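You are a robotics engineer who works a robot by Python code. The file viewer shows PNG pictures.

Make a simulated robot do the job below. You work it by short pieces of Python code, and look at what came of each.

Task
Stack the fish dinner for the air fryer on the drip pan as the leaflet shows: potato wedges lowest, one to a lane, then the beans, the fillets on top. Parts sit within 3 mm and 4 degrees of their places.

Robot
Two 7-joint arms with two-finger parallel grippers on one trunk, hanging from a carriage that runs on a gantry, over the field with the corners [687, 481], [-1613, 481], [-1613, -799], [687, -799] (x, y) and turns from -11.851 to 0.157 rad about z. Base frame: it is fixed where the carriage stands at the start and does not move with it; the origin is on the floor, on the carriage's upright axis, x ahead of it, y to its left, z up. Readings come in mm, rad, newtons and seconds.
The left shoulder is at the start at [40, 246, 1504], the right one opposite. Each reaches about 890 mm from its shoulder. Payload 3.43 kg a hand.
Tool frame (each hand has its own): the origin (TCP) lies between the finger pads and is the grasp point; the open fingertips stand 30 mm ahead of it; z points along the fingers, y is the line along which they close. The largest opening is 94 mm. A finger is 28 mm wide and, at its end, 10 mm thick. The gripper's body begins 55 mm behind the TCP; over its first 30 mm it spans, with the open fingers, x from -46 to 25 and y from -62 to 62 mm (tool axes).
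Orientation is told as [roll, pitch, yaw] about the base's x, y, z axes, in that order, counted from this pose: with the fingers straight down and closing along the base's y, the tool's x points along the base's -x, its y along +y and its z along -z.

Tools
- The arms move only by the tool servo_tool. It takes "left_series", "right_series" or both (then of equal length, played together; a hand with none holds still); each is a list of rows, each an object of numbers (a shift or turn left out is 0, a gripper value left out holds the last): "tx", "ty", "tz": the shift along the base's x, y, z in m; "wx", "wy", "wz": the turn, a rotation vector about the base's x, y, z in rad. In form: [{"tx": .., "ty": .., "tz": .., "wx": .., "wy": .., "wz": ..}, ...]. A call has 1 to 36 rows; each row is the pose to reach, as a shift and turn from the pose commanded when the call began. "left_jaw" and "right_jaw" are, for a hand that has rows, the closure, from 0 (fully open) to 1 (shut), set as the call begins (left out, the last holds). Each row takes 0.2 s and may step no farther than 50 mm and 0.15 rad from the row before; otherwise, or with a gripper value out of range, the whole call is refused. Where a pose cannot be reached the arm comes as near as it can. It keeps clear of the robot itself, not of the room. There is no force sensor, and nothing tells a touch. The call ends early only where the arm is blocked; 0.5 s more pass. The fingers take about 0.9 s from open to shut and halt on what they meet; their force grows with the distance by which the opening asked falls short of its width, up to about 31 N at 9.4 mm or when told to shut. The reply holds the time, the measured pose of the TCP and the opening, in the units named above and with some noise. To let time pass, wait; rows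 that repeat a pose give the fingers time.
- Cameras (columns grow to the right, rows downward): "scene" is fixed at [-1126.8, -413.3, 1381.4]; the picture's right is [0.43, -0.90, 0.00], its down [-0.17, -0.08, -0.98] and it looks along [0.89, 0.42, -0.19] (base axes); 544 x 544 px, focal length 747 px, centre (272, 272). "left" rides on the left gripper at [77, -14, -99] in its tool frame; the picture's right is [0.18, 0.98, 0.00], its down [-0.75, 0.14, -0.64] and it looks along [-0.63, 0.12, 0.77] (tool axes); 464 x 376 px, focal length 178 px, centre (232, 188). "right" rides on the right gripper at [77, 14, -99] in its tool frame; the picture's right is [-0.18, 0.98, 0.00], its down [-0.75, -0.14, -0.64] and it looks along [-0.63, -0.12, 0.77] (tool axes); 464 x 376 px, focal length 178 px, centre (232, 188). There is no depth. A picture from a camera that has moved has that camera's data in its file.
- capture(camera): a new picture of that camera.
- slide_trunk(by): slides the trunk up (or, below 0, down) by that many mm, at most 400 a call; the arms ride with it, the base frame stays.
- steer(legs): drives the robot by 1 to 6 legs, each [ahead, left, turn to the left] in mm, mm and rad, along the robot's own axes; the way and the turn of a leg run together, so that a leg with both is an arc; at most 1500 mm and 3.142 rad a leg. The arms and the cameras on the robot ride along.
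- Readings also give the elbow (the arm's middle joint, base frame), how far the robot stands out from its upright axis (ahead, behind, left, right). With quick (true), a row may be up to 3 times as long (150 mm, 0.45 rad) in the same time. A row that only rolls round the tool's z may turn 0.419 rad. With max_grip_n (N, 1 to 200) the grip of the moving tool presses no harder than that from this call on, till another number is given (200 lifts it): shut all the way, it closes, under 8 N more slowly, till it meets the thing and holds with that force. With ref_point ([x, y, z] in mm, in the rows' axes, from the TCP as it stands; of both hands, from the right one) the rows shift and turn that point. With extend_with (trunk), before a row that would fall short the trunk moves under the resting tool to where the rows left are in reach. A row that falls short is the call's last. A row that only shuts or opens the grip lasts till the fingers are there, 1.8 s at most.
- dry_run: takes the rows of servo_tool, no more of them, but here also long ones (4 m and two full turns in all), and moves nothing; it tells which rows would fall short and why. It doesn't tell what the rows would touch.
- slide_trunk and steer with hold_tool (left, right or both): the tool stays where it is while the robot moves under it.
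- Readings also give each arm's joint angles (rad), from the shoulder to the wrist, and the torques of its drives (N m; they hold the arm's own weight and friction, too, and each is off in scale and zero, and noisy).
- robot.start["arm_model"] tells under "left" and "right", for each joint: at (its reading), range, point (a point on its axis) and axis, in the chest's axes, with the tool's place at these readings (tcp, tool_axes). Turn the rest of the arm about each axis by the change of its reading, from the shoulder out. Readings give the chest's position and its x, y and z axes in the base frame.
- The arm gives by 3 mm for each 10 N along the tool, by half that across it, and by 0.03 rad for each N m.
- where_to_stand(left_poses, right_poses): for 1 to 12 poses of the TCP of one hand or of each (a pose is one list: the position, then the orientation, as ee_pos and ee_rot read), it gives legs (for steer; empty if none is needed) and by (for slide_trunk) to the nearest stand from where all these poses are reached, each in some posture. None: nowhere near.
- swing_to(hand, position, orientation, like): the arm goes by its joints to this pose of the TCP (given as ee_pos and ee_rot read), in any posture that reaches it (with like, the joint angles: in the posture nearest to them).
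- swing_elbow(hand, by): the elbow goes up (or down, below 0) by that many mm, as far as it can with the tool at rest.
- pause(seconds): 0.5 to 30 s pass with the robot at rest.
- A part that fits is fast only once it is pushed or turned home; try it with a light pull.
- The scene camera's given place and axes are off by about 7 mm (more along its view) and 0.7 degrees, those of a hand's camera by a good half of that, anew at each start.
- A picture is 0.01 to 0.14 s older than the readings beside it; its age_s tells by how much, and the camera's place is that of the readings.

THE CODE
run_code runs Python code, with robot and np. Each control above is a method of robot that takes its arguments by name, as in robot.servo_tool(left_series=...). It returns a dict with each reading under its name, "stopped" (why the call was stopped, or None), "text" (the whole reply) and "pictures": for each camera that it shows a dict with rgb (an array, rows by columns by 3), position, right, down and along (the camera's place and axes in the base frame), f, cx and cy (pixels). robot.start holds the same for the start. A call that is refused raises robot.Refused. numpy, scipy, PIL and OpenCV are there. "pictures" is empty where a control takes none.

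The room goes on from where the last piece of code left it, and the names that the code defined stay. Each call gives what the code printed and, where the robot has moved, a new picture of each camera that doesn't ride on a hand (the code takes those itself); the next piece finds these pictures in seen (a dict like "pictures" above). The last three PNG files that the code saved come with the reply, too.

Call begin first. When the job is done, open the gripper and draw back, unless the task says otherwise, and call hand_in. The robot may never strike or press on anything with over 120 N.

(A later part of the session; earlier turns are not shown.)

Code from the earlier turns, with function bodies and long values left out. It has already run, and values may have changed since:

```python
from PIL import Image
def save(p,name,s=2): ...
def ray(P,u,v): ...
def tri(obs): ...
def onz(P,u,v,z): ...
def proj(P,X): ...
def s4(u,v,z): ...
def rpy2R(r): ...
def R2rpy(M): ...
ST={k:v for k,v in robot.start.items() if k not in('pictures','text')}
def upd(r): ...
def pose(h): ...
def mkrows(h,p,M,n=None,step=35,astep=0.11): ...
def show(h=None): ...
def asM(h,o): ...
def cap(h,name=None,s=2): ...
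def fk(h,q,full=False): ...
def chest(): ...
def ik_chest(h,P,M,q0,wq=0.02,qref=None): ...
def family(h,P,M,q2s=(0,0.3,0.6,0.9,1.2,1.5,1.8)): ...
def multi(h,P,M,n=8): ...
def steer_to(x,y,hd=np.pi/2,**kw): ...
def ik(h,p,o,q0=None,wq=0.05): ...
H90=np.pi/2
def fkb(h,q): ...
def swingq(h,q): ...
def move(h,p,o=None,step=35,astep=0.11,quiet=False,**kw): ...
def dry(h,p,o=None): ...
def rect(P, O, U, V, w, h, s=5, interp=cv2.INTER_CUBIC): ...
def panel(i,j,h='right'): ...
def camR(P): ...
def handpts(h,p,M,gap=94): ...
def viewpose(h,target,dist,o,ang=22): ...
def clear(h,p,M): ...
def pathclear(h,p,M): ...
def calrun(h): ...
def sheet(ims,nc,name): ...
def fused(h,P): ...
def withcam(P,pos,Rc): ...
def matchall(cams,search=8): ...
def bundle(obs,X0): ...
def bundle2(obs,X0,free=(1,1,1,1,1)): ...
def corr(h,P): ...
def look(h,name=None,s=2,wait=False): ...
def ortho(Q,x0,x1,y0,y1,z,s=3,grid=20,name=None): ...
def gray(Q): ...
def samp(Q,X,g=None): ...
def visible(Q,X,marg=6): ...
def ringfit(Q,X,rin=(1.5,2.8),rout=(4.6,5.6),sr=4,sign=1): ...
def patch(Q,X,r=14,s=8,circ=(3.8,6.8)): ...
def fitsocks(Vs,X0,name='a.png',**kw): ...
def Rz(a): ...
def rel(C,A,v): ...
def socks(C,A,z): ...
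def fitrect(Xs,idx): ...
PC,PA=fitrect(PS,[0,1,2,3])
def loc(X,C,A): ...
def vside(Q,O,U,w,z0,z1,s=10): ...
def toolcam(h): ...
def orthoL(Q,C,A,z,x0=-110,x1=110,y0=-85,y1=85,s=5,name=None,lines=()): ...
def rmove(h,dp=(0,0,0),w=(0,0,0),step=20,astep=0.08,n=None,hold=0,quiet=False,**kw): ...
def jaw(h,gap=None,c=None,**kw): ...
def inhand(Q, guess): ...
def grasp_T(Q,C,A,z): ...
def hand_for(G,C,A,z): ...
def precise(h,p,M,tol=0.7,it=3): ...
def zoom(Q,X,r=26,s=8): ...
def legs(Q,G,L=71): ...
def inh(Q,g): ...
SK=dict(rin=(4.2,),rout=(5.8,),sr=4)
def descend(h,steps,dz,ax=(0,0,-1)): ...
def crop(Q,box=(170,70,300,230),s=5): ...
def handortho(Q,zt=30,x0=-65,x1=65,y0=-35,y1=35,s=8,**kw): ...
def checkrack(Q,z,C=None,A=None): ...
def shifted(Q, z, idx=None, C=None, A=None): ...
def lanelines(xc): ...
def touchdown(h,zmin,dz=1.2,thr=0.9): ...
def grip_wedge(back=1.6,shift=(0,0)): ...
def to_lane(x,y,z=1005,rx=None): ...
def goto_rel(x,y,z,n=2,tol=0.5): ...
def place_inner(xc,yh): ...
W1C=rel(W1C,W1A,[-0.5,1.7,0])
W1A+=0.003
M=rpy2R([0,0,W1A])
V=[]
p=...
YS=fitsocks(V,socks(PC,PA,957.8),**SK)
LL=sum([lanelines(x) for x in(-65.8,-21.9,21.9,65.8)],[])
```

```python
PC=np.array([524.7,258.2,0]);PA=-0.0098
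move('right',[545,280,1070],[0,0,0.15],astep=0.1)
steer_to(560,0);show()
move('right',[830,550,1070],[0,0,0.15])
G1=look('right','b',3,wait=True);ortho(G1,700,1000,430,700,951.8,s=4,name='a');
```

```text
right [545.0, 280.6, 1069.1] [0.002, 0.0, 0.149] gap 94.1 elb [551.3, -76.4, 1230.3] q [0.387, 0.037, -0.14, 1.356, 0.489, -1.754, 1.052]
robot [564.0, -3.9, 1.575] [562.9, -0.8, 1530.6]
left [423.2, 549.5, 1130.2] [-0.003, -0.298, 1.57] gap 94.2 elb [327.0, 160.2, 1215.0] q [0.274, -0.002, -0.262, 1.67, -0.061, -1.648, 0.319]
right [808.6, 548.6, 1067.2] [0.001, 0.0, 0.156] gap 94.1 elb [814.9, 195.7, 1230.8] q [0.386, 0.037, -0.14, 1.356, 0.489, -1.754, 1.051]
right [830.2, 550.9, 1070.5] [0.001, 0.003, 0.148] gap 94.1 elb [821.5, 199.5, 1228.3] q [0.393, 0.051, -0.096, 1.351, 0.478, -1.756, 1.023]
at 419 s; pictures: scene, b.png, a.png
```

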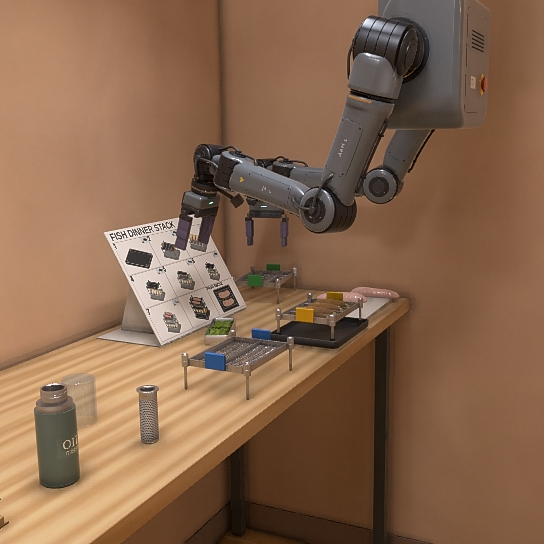

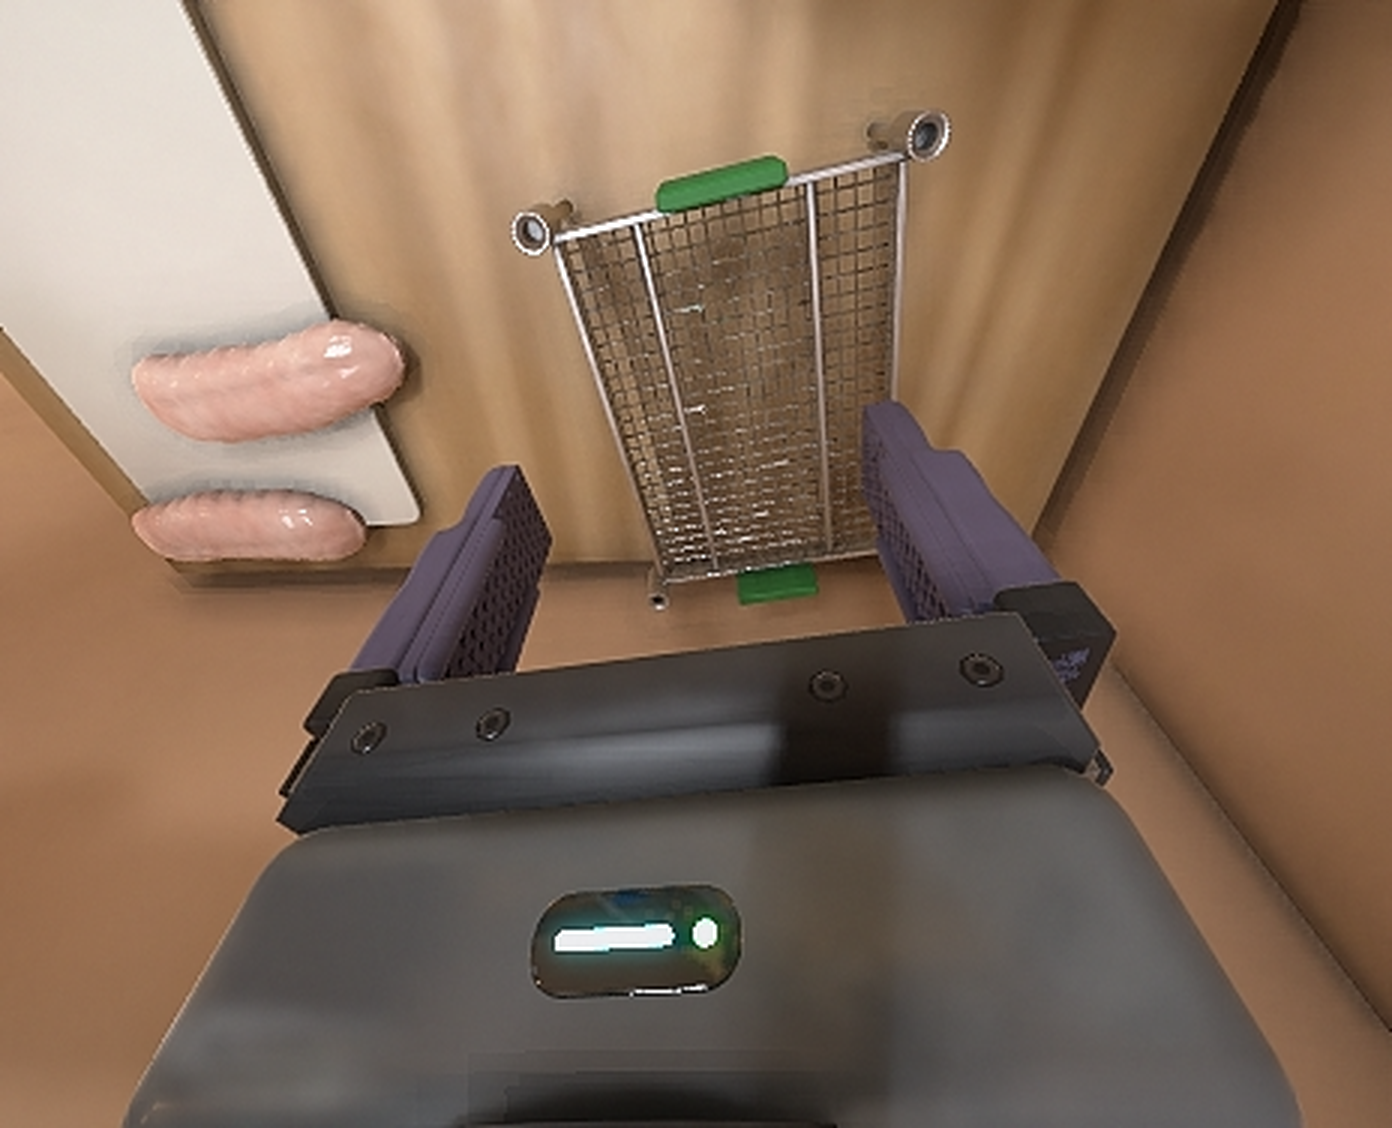

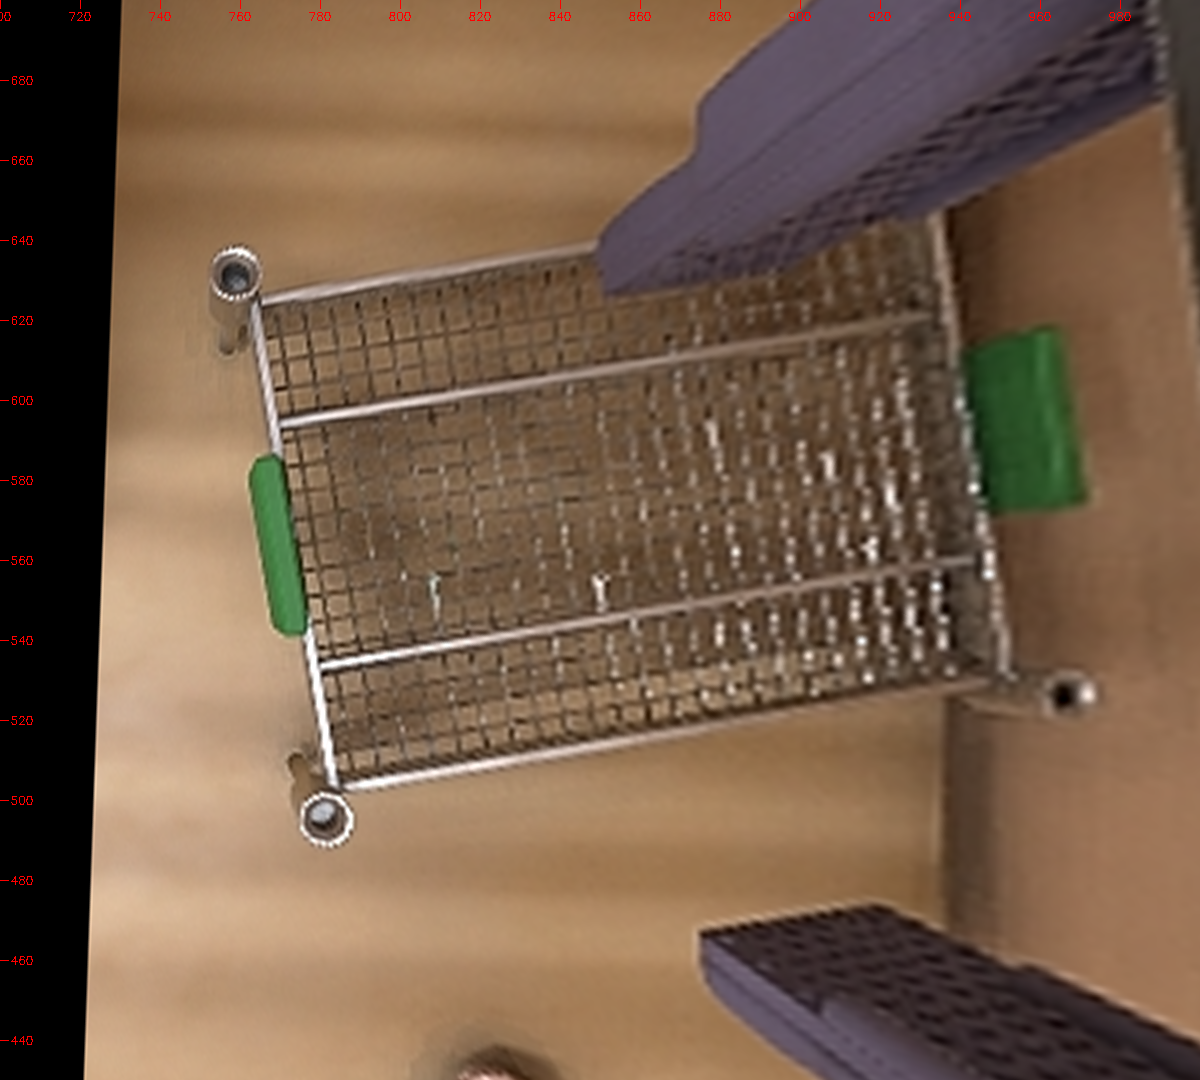

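```python
GC=np.array([863,579.5,0]);GA=0.167
GV=[G1]
jaw('right',gap=80)
for v in ([-20,-35,1020],[-20,35,1020],[-15,0,1000]):
    move('right',rel(GC,GA,v),[0,0,GA],quiet=True);GV.append(look('right',wait=True))
show('right')
GS=fitsocks(GV,socks(GC,GA,951.8)[[0,1,2,3]],**SK);GC,GA=fitrect(GS[[0,3]],[0,3])
orthoL(GV[-1],GC,GA,938.5,name='b',lines=[((-60,y),(60,y)) for y in(-40,0,40)]);
```

```text
right gap 80.5
right [847.5, 577.1, 1000.4] [-0.002, 0.001, 0.168] gap 80.5 elb [806.1, 226.8, 1248.7] q [0.492, -0.01, 0.045, 1.009, 0.412, -1.497, 0.958]
    [781.4 495.2 951.8] 0.56    [781.1 494.7 951.8] 0.53    [782.4 495.2 951.8] 0.68    [781.3 495.  951.8] 0.62
 (array([781.5, 495. , 951.6]), [0.2, 0.5, 0.9, 0.3])
    [966.8 525.6 951.8] 0.18    [759.5 631.1 951.8] 0.37    [758.8 630.6 951.8] 0.49    [759.7 631.5 951.8] 0.52    [758.6 631.4 951.8] 0.49
 (array([759.2, 631.5, 950.7]), [0.4, 0.5, 0.6, 0.6])
C [863.12 578.41] A 0.1619 res [[0.0, -0.2], [-0.0, 0.2]]
at 426 s; pictures: scene, a.png, b.png
```

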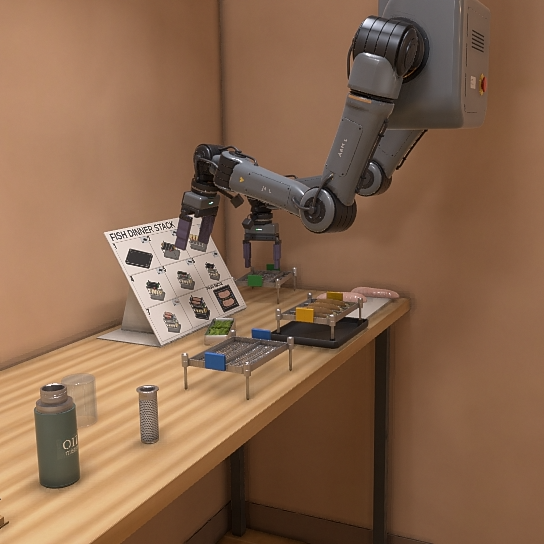

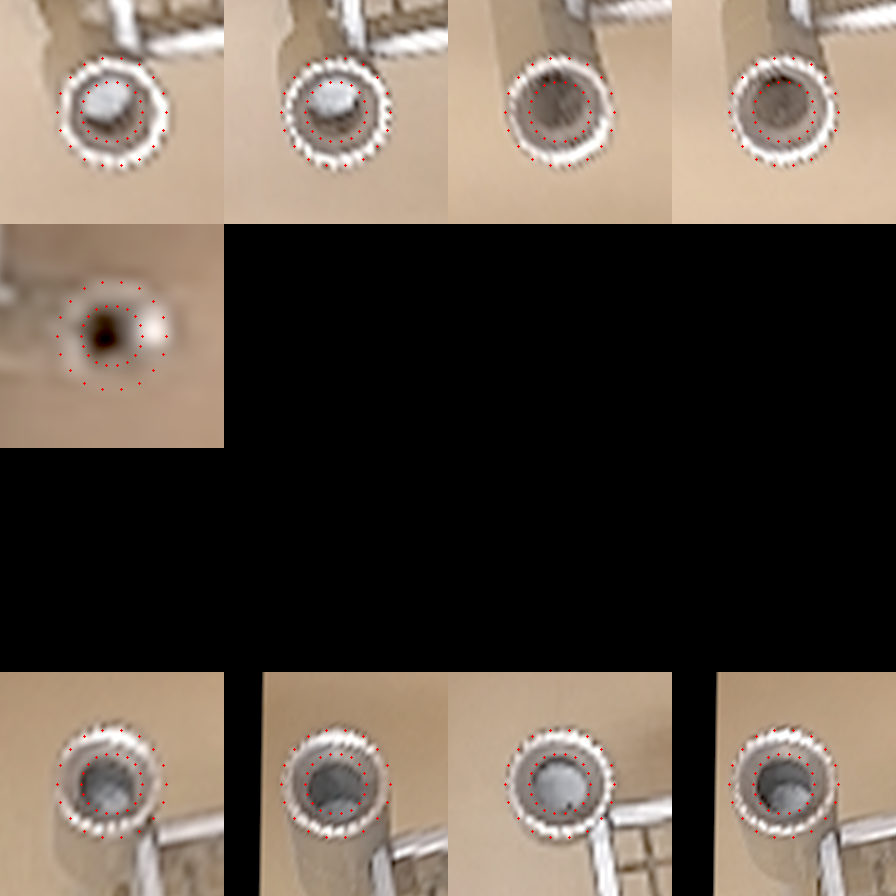

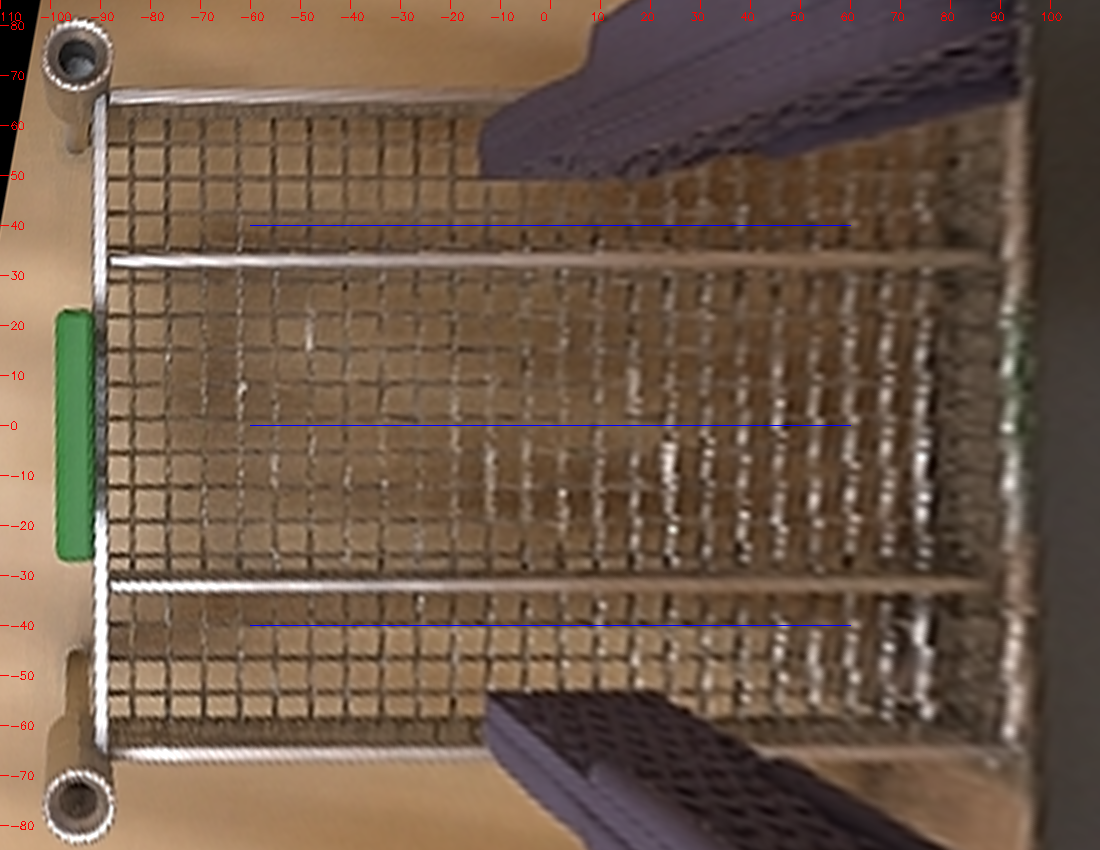

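```python
GA+=0.003
p=rel(GC,GA,[-14,0.3,975]);M=rpy2R([0,0,GA])
move('right',p,M,step=10);Q=precise('right',p,M,it=2)
rmove('right',[0,0,-10.5],step=3)
Q=touchdown('right',958)
rmove('right',[0,0,2.0],quiet=True)
jaw('right',c=1,max_grip_n=28)
Q0=look('right',wait=True);print(ST['right_finger_gap'])
p,M=Q0['hand'];s0=inhand(Q0,socks(GC,GA,951.7)[[0,3]]);g=(s0-p)@M;print(s0,g)
rmove('right',[0,0,15],step=4)
Q=look('right','a',3,wait=True);print(inh(Q,g))
```

```text
right [848.5, 576.5, 974.0] [-0.002, 0.001, 0.168] gap 80.5 elb [804.5, 233.4, 1248.1] q [0.515, -0.023, 0.086, 0.906, 0.384, -1.408, 0.962]
err [0.3 0.3 0.5] [ 0.0015 -0.0067  0.0045]
right [849.9, 576.1, 965.6] [0.0, -0.007, 0.168] gap 80.5 elb [802.6, 232.1, 1252.1] q [0.518, -0.024, 0.093, 0.873, 0.377, -1.372, 0.963]
963.8 [850.3 576.3 964.4] [-0.34 -0.01]
962.6 [850.2 576.6 962.9] [ 0.67 -0.59]
961.4 [850.5 576.1 962. ] [-0.06 -0.35]
960.2 [850.5 576.3 961.8] [0.69 0.61]
959.0 [850.5 576.4 961.7] [1.86 0.58]
right gap 67.3
67.3
[[780.9251691  495.30820464 951.7       ]] [[ 81.61957088 -68.4066862    9.30033914]]
right [850.1, 575.4, 975.7] [0.001, -0.004, 0.168] gap 67.3 elb [802.6, 233.4, 1250.3] q [0.51, -0.021, 0.082, 0.916, 0.391, -1.41, 0.955]
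[[0.0, -0.1, -0.0]]
at 437 s; pictures: scene, a.png
```

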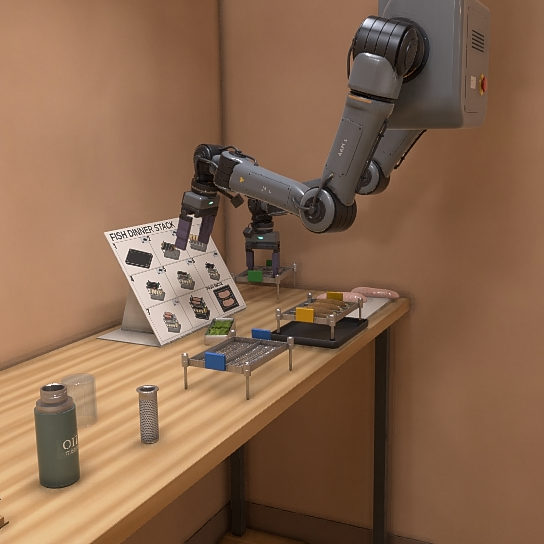

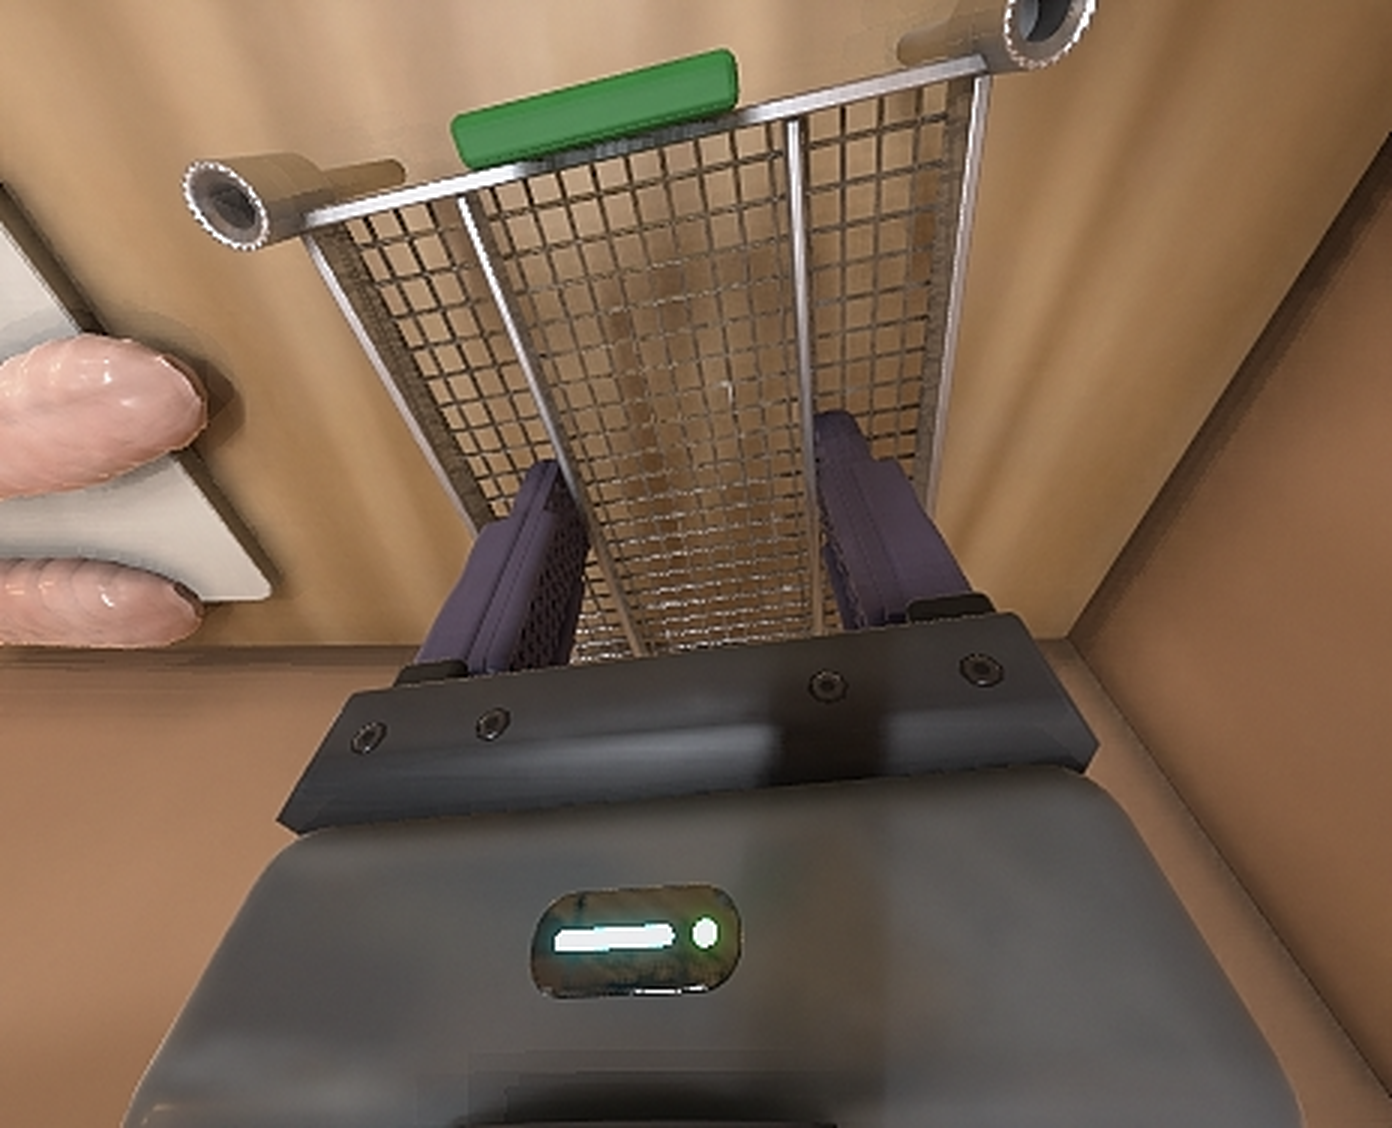

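```python
def linefit(Q,p,M,zt,y0,xs,hw=4):
    # bright ridge along tool x, near tool y=y0, on the plane tool z=zt
    pts=[]
    for x in xs:
        ys=np.arange(y0-hw,y0+hw,0.1)
        X=np.array([[[xx,y,zt] for y in ys] for xx in np.arange(x-3,x+3,0.5)])@M.T+p
        I=samp(Q,X,Q['rgb'][...,2].astype(np.float32)).mean(0);w=np.clip(I-(I.min()+I.max())/2,0,None)
        pts.append((x,(ys*w).sum()/w.sum()))
    pts=np.array(pts);k=np.polyfit(pts[:,0],pts[:,1],1);return k.round(4),(pts[:,1]-np.polyval(k,pts[:,0])).round(1)
p,M=Q['hand']
for y0,zt,xs in((32.4,23,np.arange(20,72,6)),(-32.4,23,np.arange(20,72,6)),(64,19,np.arange(10,70,6)),(-64,19,np.arange(10,70,6))): print(y0,linefit(Q,p,M,zt,y0,xs))
print(R2rpy(Q0['hand'][1]),Q0['hand'][0])
handortho(Q,10,-100,-60,-85,85,s=6,name='a',lines=[((-81.6,-85),(-81.6,85))]);
```

```text
32.4 (array([1.70000e-03, 3.27758e+01]), array([ 0. ,  0. , -0.1,  0. , -0. ,  0. , -0. ,  0. ,  0. ]))
-32.4 (array([-2.00000e-04, -3.22085e+01]), array([-0., -0.,  0., -0., -0.,  0.,  0., -0., -0.]))
64 (array([-3.70000e-03,  6.44415e+01]), array([-0.1, -0. ,  0. ,  0. ,  0. ,  0.1,  0. , -0. , -0. , -0.1]))
-64 (array([ 3.90000e-03, -6.39011e+01]), array([-0.1,  0. ,  0. ,  0. ,  0. ,  0. ,  0. , -0. , -0. , -0. ]))
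[ 0.00023206 -0.00175452  0.16741627] [849.98873454 576.35429664 961.15940146]
at 437 s; pictures: a.png
```

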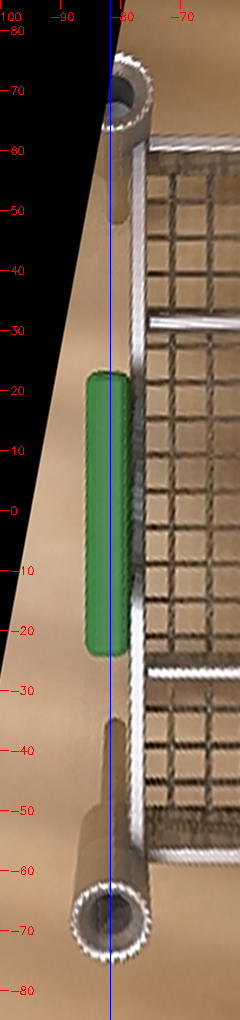

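```python
M0=Q0['hand'][1];GG=(np.array([-12.4,0.3,9.6]),M0.T@Rz(R2rpy(M0)[2]))
rmove('right',[-10,0,25],step=8,quiet=True)
rmove('right',[-20,-10,85],step=20)
steer_to(540,-150)
p,M=pose('right');move('right',p,hand_for(GG,PC,PA,0)[1],astep=0.06)
steer_to(290,-280);show()
p,M=hand_for(GG,PC,PA,957.8+71+22);move('right',p,M,step=15)
Q=precise('right',p,M,it=2);save(Q,'a.png',3);print(inh(Q,g));checkrack(Q,957.8)
```

```text
right [820.9, 567.0, 1084.4] [0.001, -0.004, 0.168] gap 67.3 elb [820.9, 212.8, 1237.6] q [0.447, 0.051, -0.138, 1.311, 0.518, -1.775, 0.997]
robot [537.6, -149.0, 1.569] [538.9, -151.1, 1529.8]
right [798.8, 417.0, 1083.3] [0.0, -0.002, -0.006] gap 67.3 elb [798.9, 65.5, 1243.9] q [0.459, 0.052, -0.154, 1.292, 0.593, -1.777, 1.107]
robot [290.9, -277.0, 1.577] [289.3, -278.5, 1530.6]
left [149.8, 270.4, 1129.4] [-0.003, -0.298, 1.572] gap 94.2 elb [52.1, -121.3, 1211.8] q [0.272, -0.002, -0.262, 1.67, -0.061, -1.648, 0.319]
right [545.6, 289.5, 1084.0] [-0.001, 0.0, -0.002] gap 67.3 elb [545.2, -57.5, 1239.0] q [0.461, 0.052, -0.154, 1.292, 0.593, -1.777, 1.107]
right [512.0, 259.9, 1058.2] [0.001, -0.001, -0.012] gap 67.3 elb [535.8, -87.2, 1226.4] q [0.363, 0.031, -0.222, 1.368, 0.637, -1.752, 1.152]
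err [ 1.1 -1.1 -0. ] [ 0.0006  0.0007 -0.0023]
[[0.2, -0.0, -0.0]]
  socket 0 [ 0.4 -0.1  0. ] 0.53
  socket 1 [-1.6 -2.5  0. ] 0.2
  socket 3 [ 0.3 -0.8  0. ] 0.39
at 447 s; pictures: scene, a.png
```

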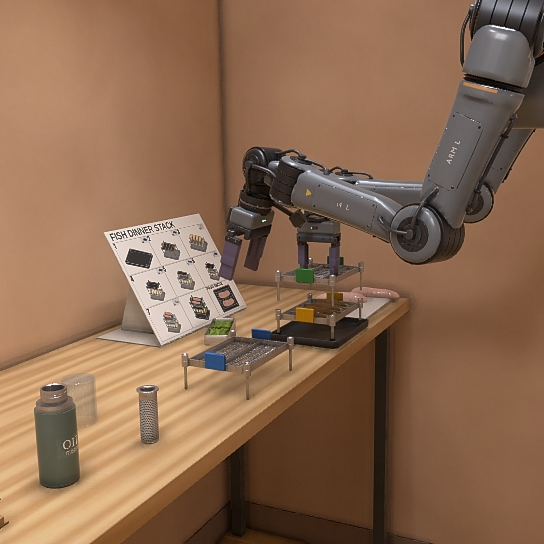

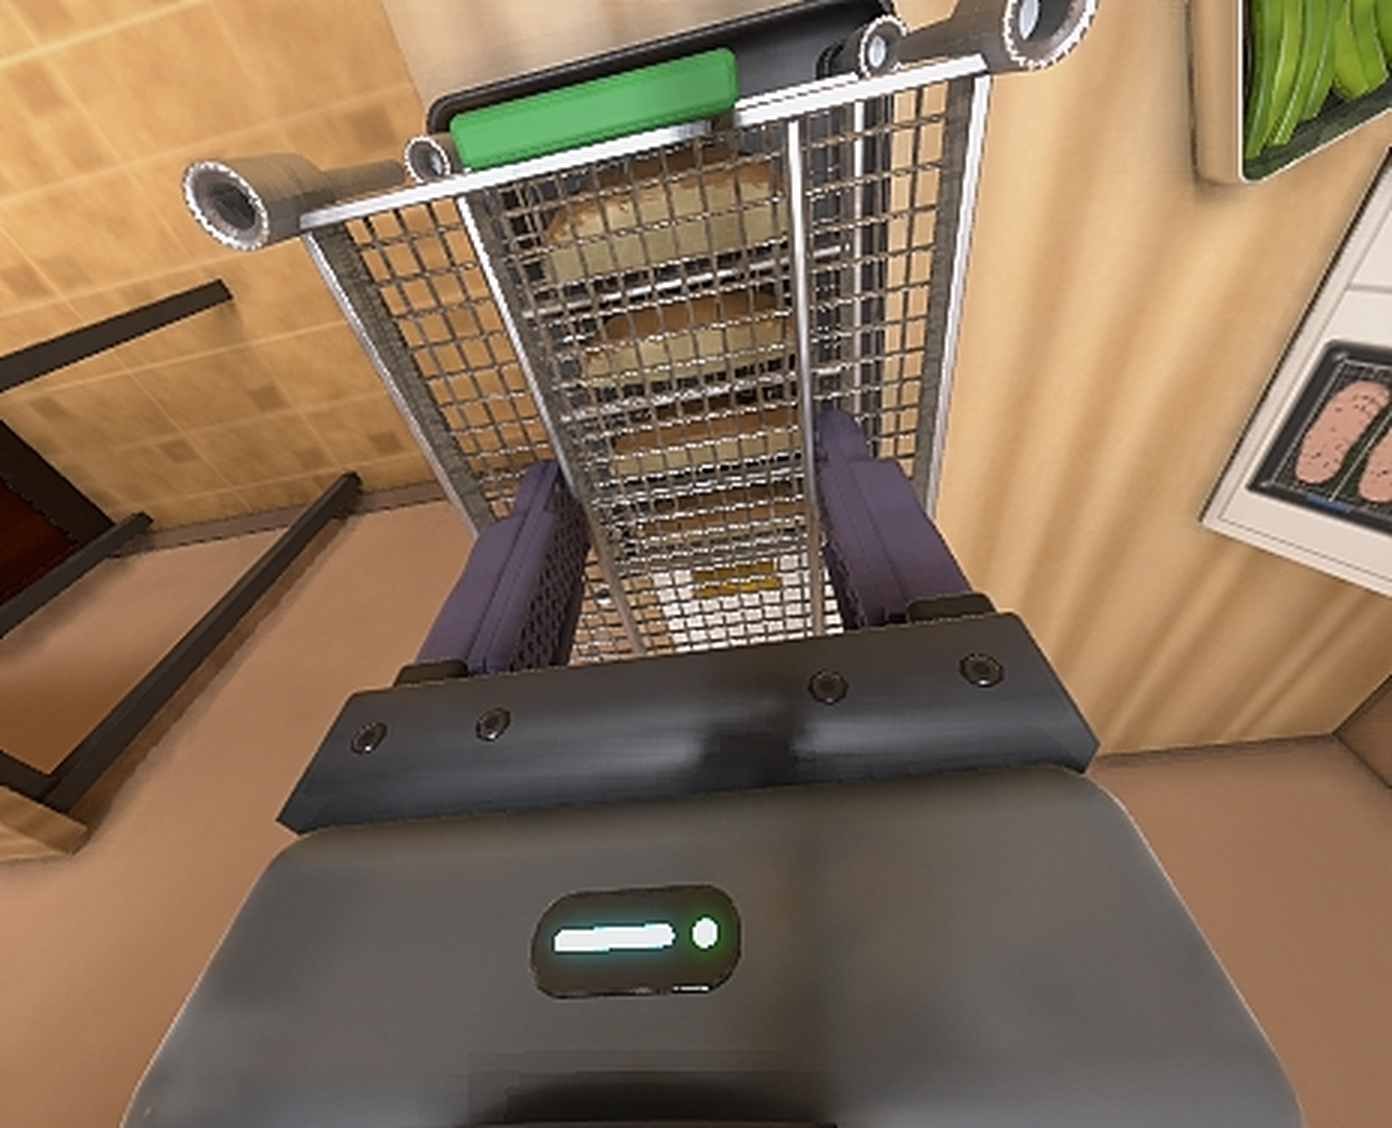

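```python
TS=socks(PC,PA,957.8)
rmove('right',[-0.7,0.6,-17.5],[0,0,0.0015],step=5)
Q=look('right',wait=True);print((legs(Q,GG)-TS).round(1));checkrack(Q,957.8);ims=[zoom(Q,X) for X in TS[[0,3]]]
sheet(ims,2,'a.png')
```

```text
right [511.4, 258.3, 1041.9] [0.003, -0.008, -0.005] gap 67.3 elb [531.5, -90.9, 1222.4] q [0.354, 0.012, -0.204, 1.33, 0.628, -1.696, 1.138]
[[ 0.2  0.3  3.3]
 [ 0.2  1.4  4.4]
 [-0.6  1.4  4.8]
 [-0.6  0.3  3.7]]
  socket 0 [-0.4  1.2  0. ] 0.38
  socket 1 [1.4 3.3 0. ] 0.14
  socket 3 [-0.5  0.3  0. ] 0.44
at 449 s; pictures: scene, a.png
```

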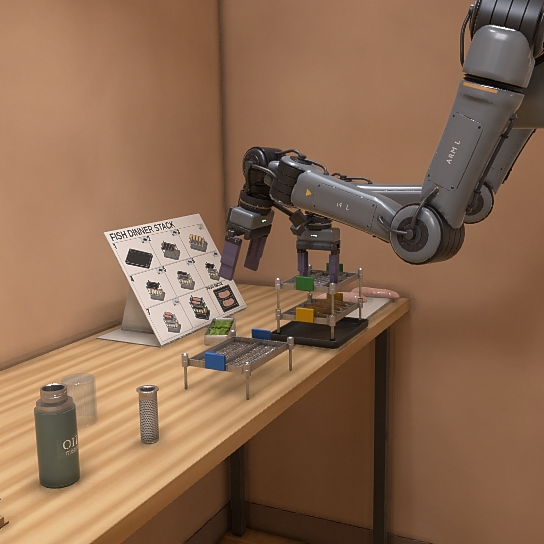

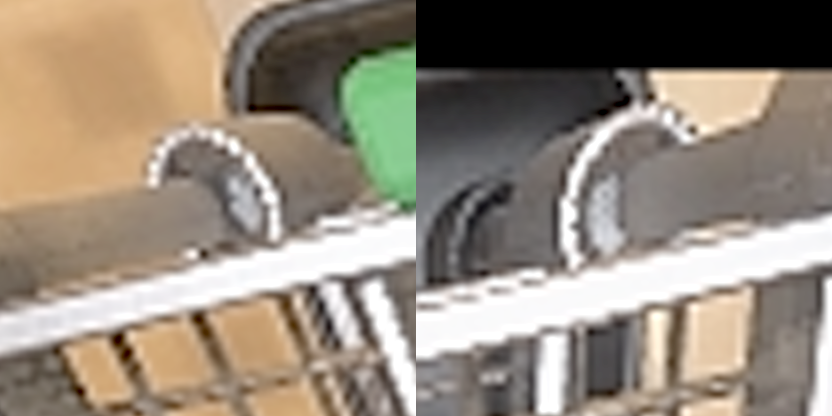

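```python
def seat(G,TS,g,n=8):
    base=np.array(ST['right_joint torques'])
    for i in range(n):
        rmove('right',[0,0,-3],step=1.5,quiet=True,hold=1)
        Q=look('right');l=legs(Q,G)-TS;dr=(base-np.array(ST['right_joint torques']))
        print(i,l.mean(0).round(1),l[:,2].round(1),inh(Q,g),dr[[0,1,3,4,5]].round(2))
        if dr[3]>1.5 or dr[0]>2.8: break
    return Q
rmove('right',[0,0,0],[0,0.002,-0.002],quiet=True)
Q=seat(GG,TS,g,9);save(Q,'a.png',3)
```

```text
0 [-0.6  0.4  0.9] [0.1 1.2 1.6 0.5] [[0.2, -0.0, -0.0]] [-0.7   0.55  0.14  0.03  0.01]
1 [ 0.2  0.7 -1. ] [-1.7 -0.6 -0.2 -1.4] [[0.2, -0.0, -0.0]] [-0.22  0.96  0.07 -0.01  0.  ]
2 [ 0.6  0.1 -3.7] [-4.5 -3.4 -2.9 -4. ] [[0.3, 0.1, -0.0]] [ 0.41  0.24  0.23  0.07 -0.09]
3 [-0.1 -0.5 -6.8] [-7.4 -6.4 -6.1 -7.1] [[0.3, 0.1, -0.0]] [ 0.37  0.35 -0.06  0.04  0.01]
4 [  0.5   1.1 -10.8] [-11.6 -10.4 -10.  -11.3] [[0.2, -0.0, -0.0]] [-0.08  1.1   0.14  0.09 -0.11]
5 [  0.7   1.2 -11.2] [-11.5 -11.3 -11.  -11.2] [[0.1, -0.0, -0.0]] [ 2.31  0.63  1.43  0.03 -0.16]
6 [  1.    1.1 -11. ] [-11.2 -11.  -10.8 -11.1] [[0.2, -0.1, -0.0]] [ 4.26  0.55  2.66  0.2  -0.7 ]
at 454 s; pictures: scene, a.png
```

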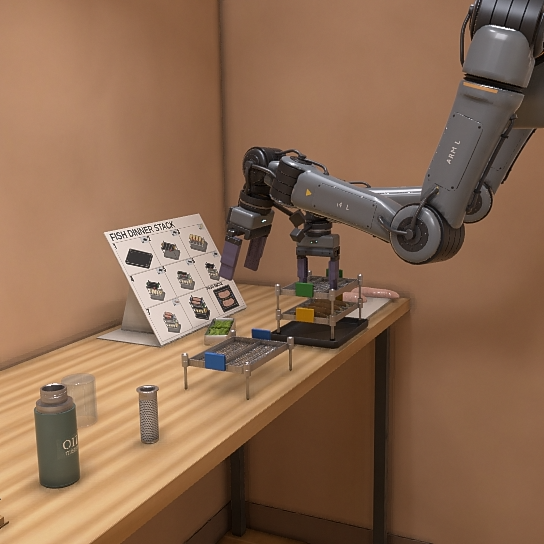

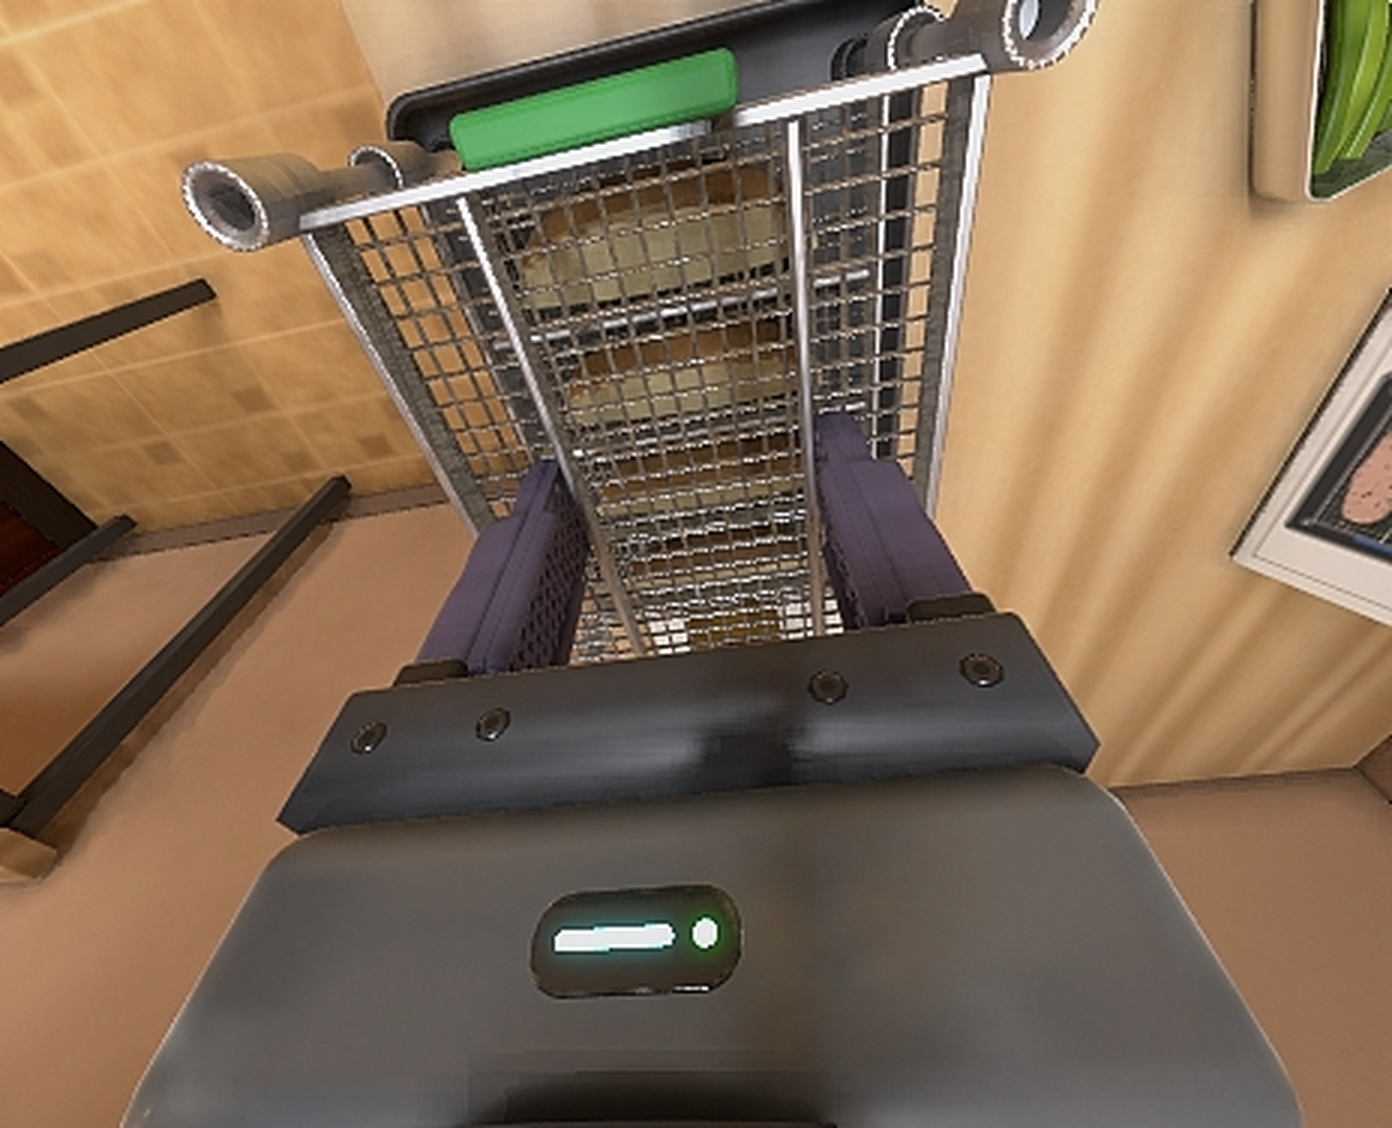

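```python
rmove('right',[0,0,4.5],step=3,quiet=True)
jaw('right',gap=78)
rmove('right',[0,0,14],step=3,quiet=True)
rmove('right',[0,0,35],step=12)
jaw('right',c=0)
V=[look('right',wait=True)]
for p,yw in (([525,265,1080],0.8),([585,265,1080],H90-0.5),([470,265,1080],H90-0.5),([500,340,1085],H90-0.5),([600,330,1085],H90-0.5)):
    move('right',p,[0,0,yw],quiet=True);V.append(look('right',wait=True))
GS=fitsocks(V,socks(PC,PA,1017.8),**SK);C1,A1=fitrect(GS,[0,1,2,3])
Sn=cap('scene');Image.fromarray(Sn['rgb']).crop((250,250,400,360)).resize((1200,880),Image.LANCZOS).save('b.png')
```

```text
right gap 78.5
right [514.0, 259.5, 1074.7] [0.001, -0.003, -0.005] gap 78.6 elb [546.3, -87.1, 1224.7] q [0.372, 0.056, -0.246, 1.405, 0.644, -1.799, 1.159]
right gap 94.0
    [ 430.5  191.1 1017.8] 0.45    [ 430.5  190.3 1017.8] 0.5
 (array([ 430.6,  190.2, 1016.1]), [0.1, 0.1])
    [ 617.6  187.8 1017.8] 0.16    [ 617.9  189.4 1017.8] 0.27    [ 617.6  188.9 1017.8] 0.18    [ 616.8  188.9 1017.8] 0.33
 (array([ 617.8,  188.6, 1017.5]), [0.9, 0.8, 0.3, 0.5])
    [ 618.3  328.1 1017.8] 0.23    [ 619.1  327.4 1017.8] 0.28
 (array([ 618. ,  326.9, 1019.3]), [0.5, 0.5])
    [ 431.5  328.2 1017.8] 0.54    [ 431.   328.1 1017.8] 0.42    [ 430.8  328.6 1017.8] 0.49    [ 430.3  328.2 1017.8] 0.54
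 (array([ 431. ,  328.1, 1018.2]), [0.5, 0.2, 0.2, 0.7])
C [524.35 258.45] A -0.0056 res [[0.6, 0.2], [-0.2, -0.3], [-0.7, -0.0], [0.3, 0.1]]
at 470 s; pictures: scene, a.png, b.png
```

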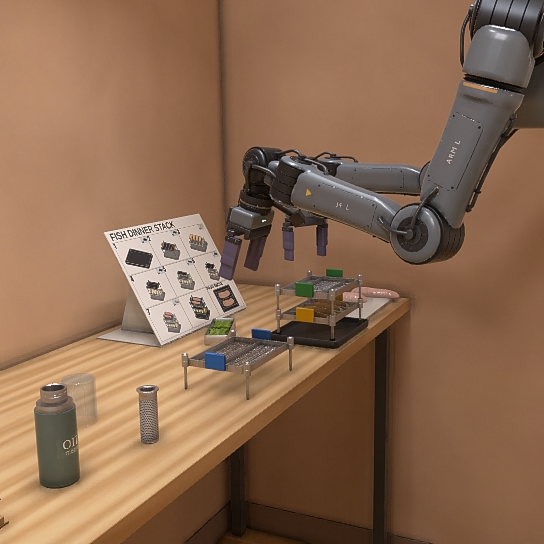

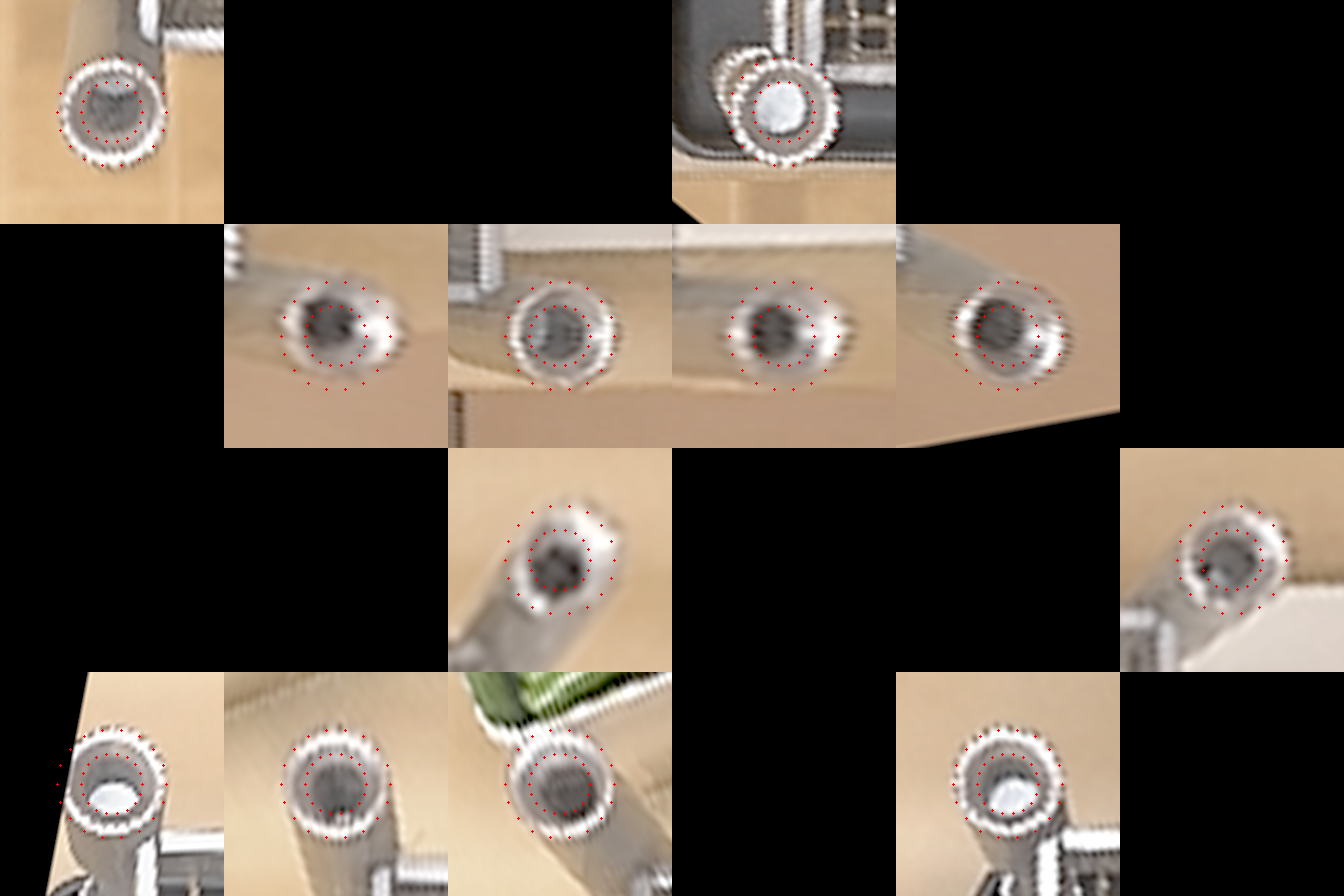

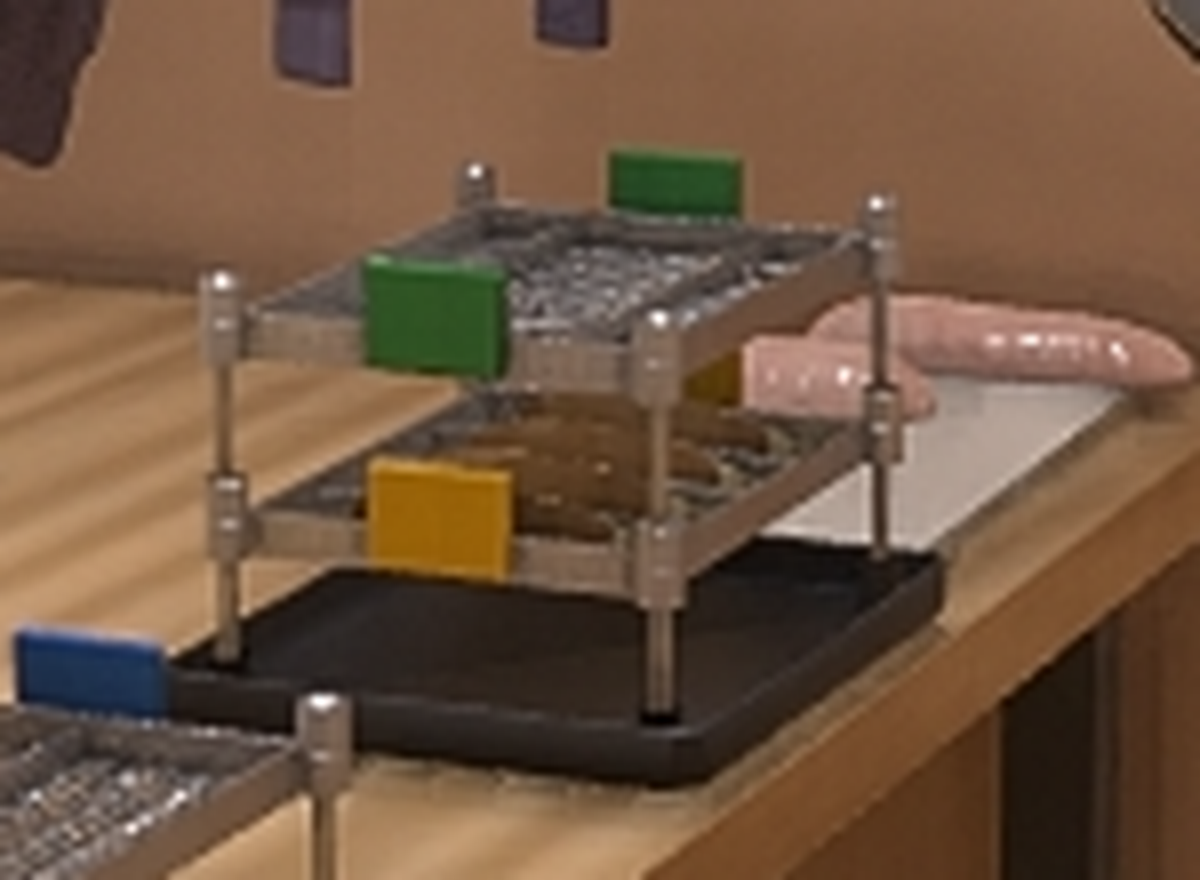

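```python
PC=np.array([524.4,258.4,0]);PA=-0.007
move('right',[520,290,1090],[0,0,0.3])
steer_to(190,-90);show()
TV=[]
for p in ([400,460,1060],[420,460,990],[450,440,985],[440,495,1000]):
    move('right',p,[0,0,0.3],quiet=True);TV.append(look('right',wait=True))
save(TV[1],'b.png',3)
sheet([ortho(Q,310,520,400,550,908,s=3.5) for Q in TV],2,'a.png');print([Q['position'].round() for Q in TV])
```

```text
right [519.2, 289.0, 1088.4] [0.002, -0.001, 0.295] gap 94.0 elb [536.4, -62.8, 1240.5] q [0.452, 0.031, -0.187, 1.318, 0.534, -1.785, 0.909]
robot [192.7, -92.1, 1.57] [188.5, -92.9, 1531.3]
left [50.7, 459.4, 1130.3] [-0.003, -0.296, 1.566] gap 94.2 elb [-49.7, 69.8, 1213.7] q [0.272, -0.003, -0.262, 1.67, -0.061, -1.648, 0.319]
right [420.7, 477.4, 1088.5] [0.002, -0.001, 0.294] gap 94.0 elb [441.1, 125.3, 1240.4] q [0.454, 0.031, -0.185, 1.316, 0.532, -1.787, 0.908]
[array([ 320.,  450., 1163.]), array([ 338.,  452., 1098.]), array([ 370.,  433., 1090.]), array([ 357.,  485., 1103.])]
at 480 s; pictures: scene, b.png, a.png
```

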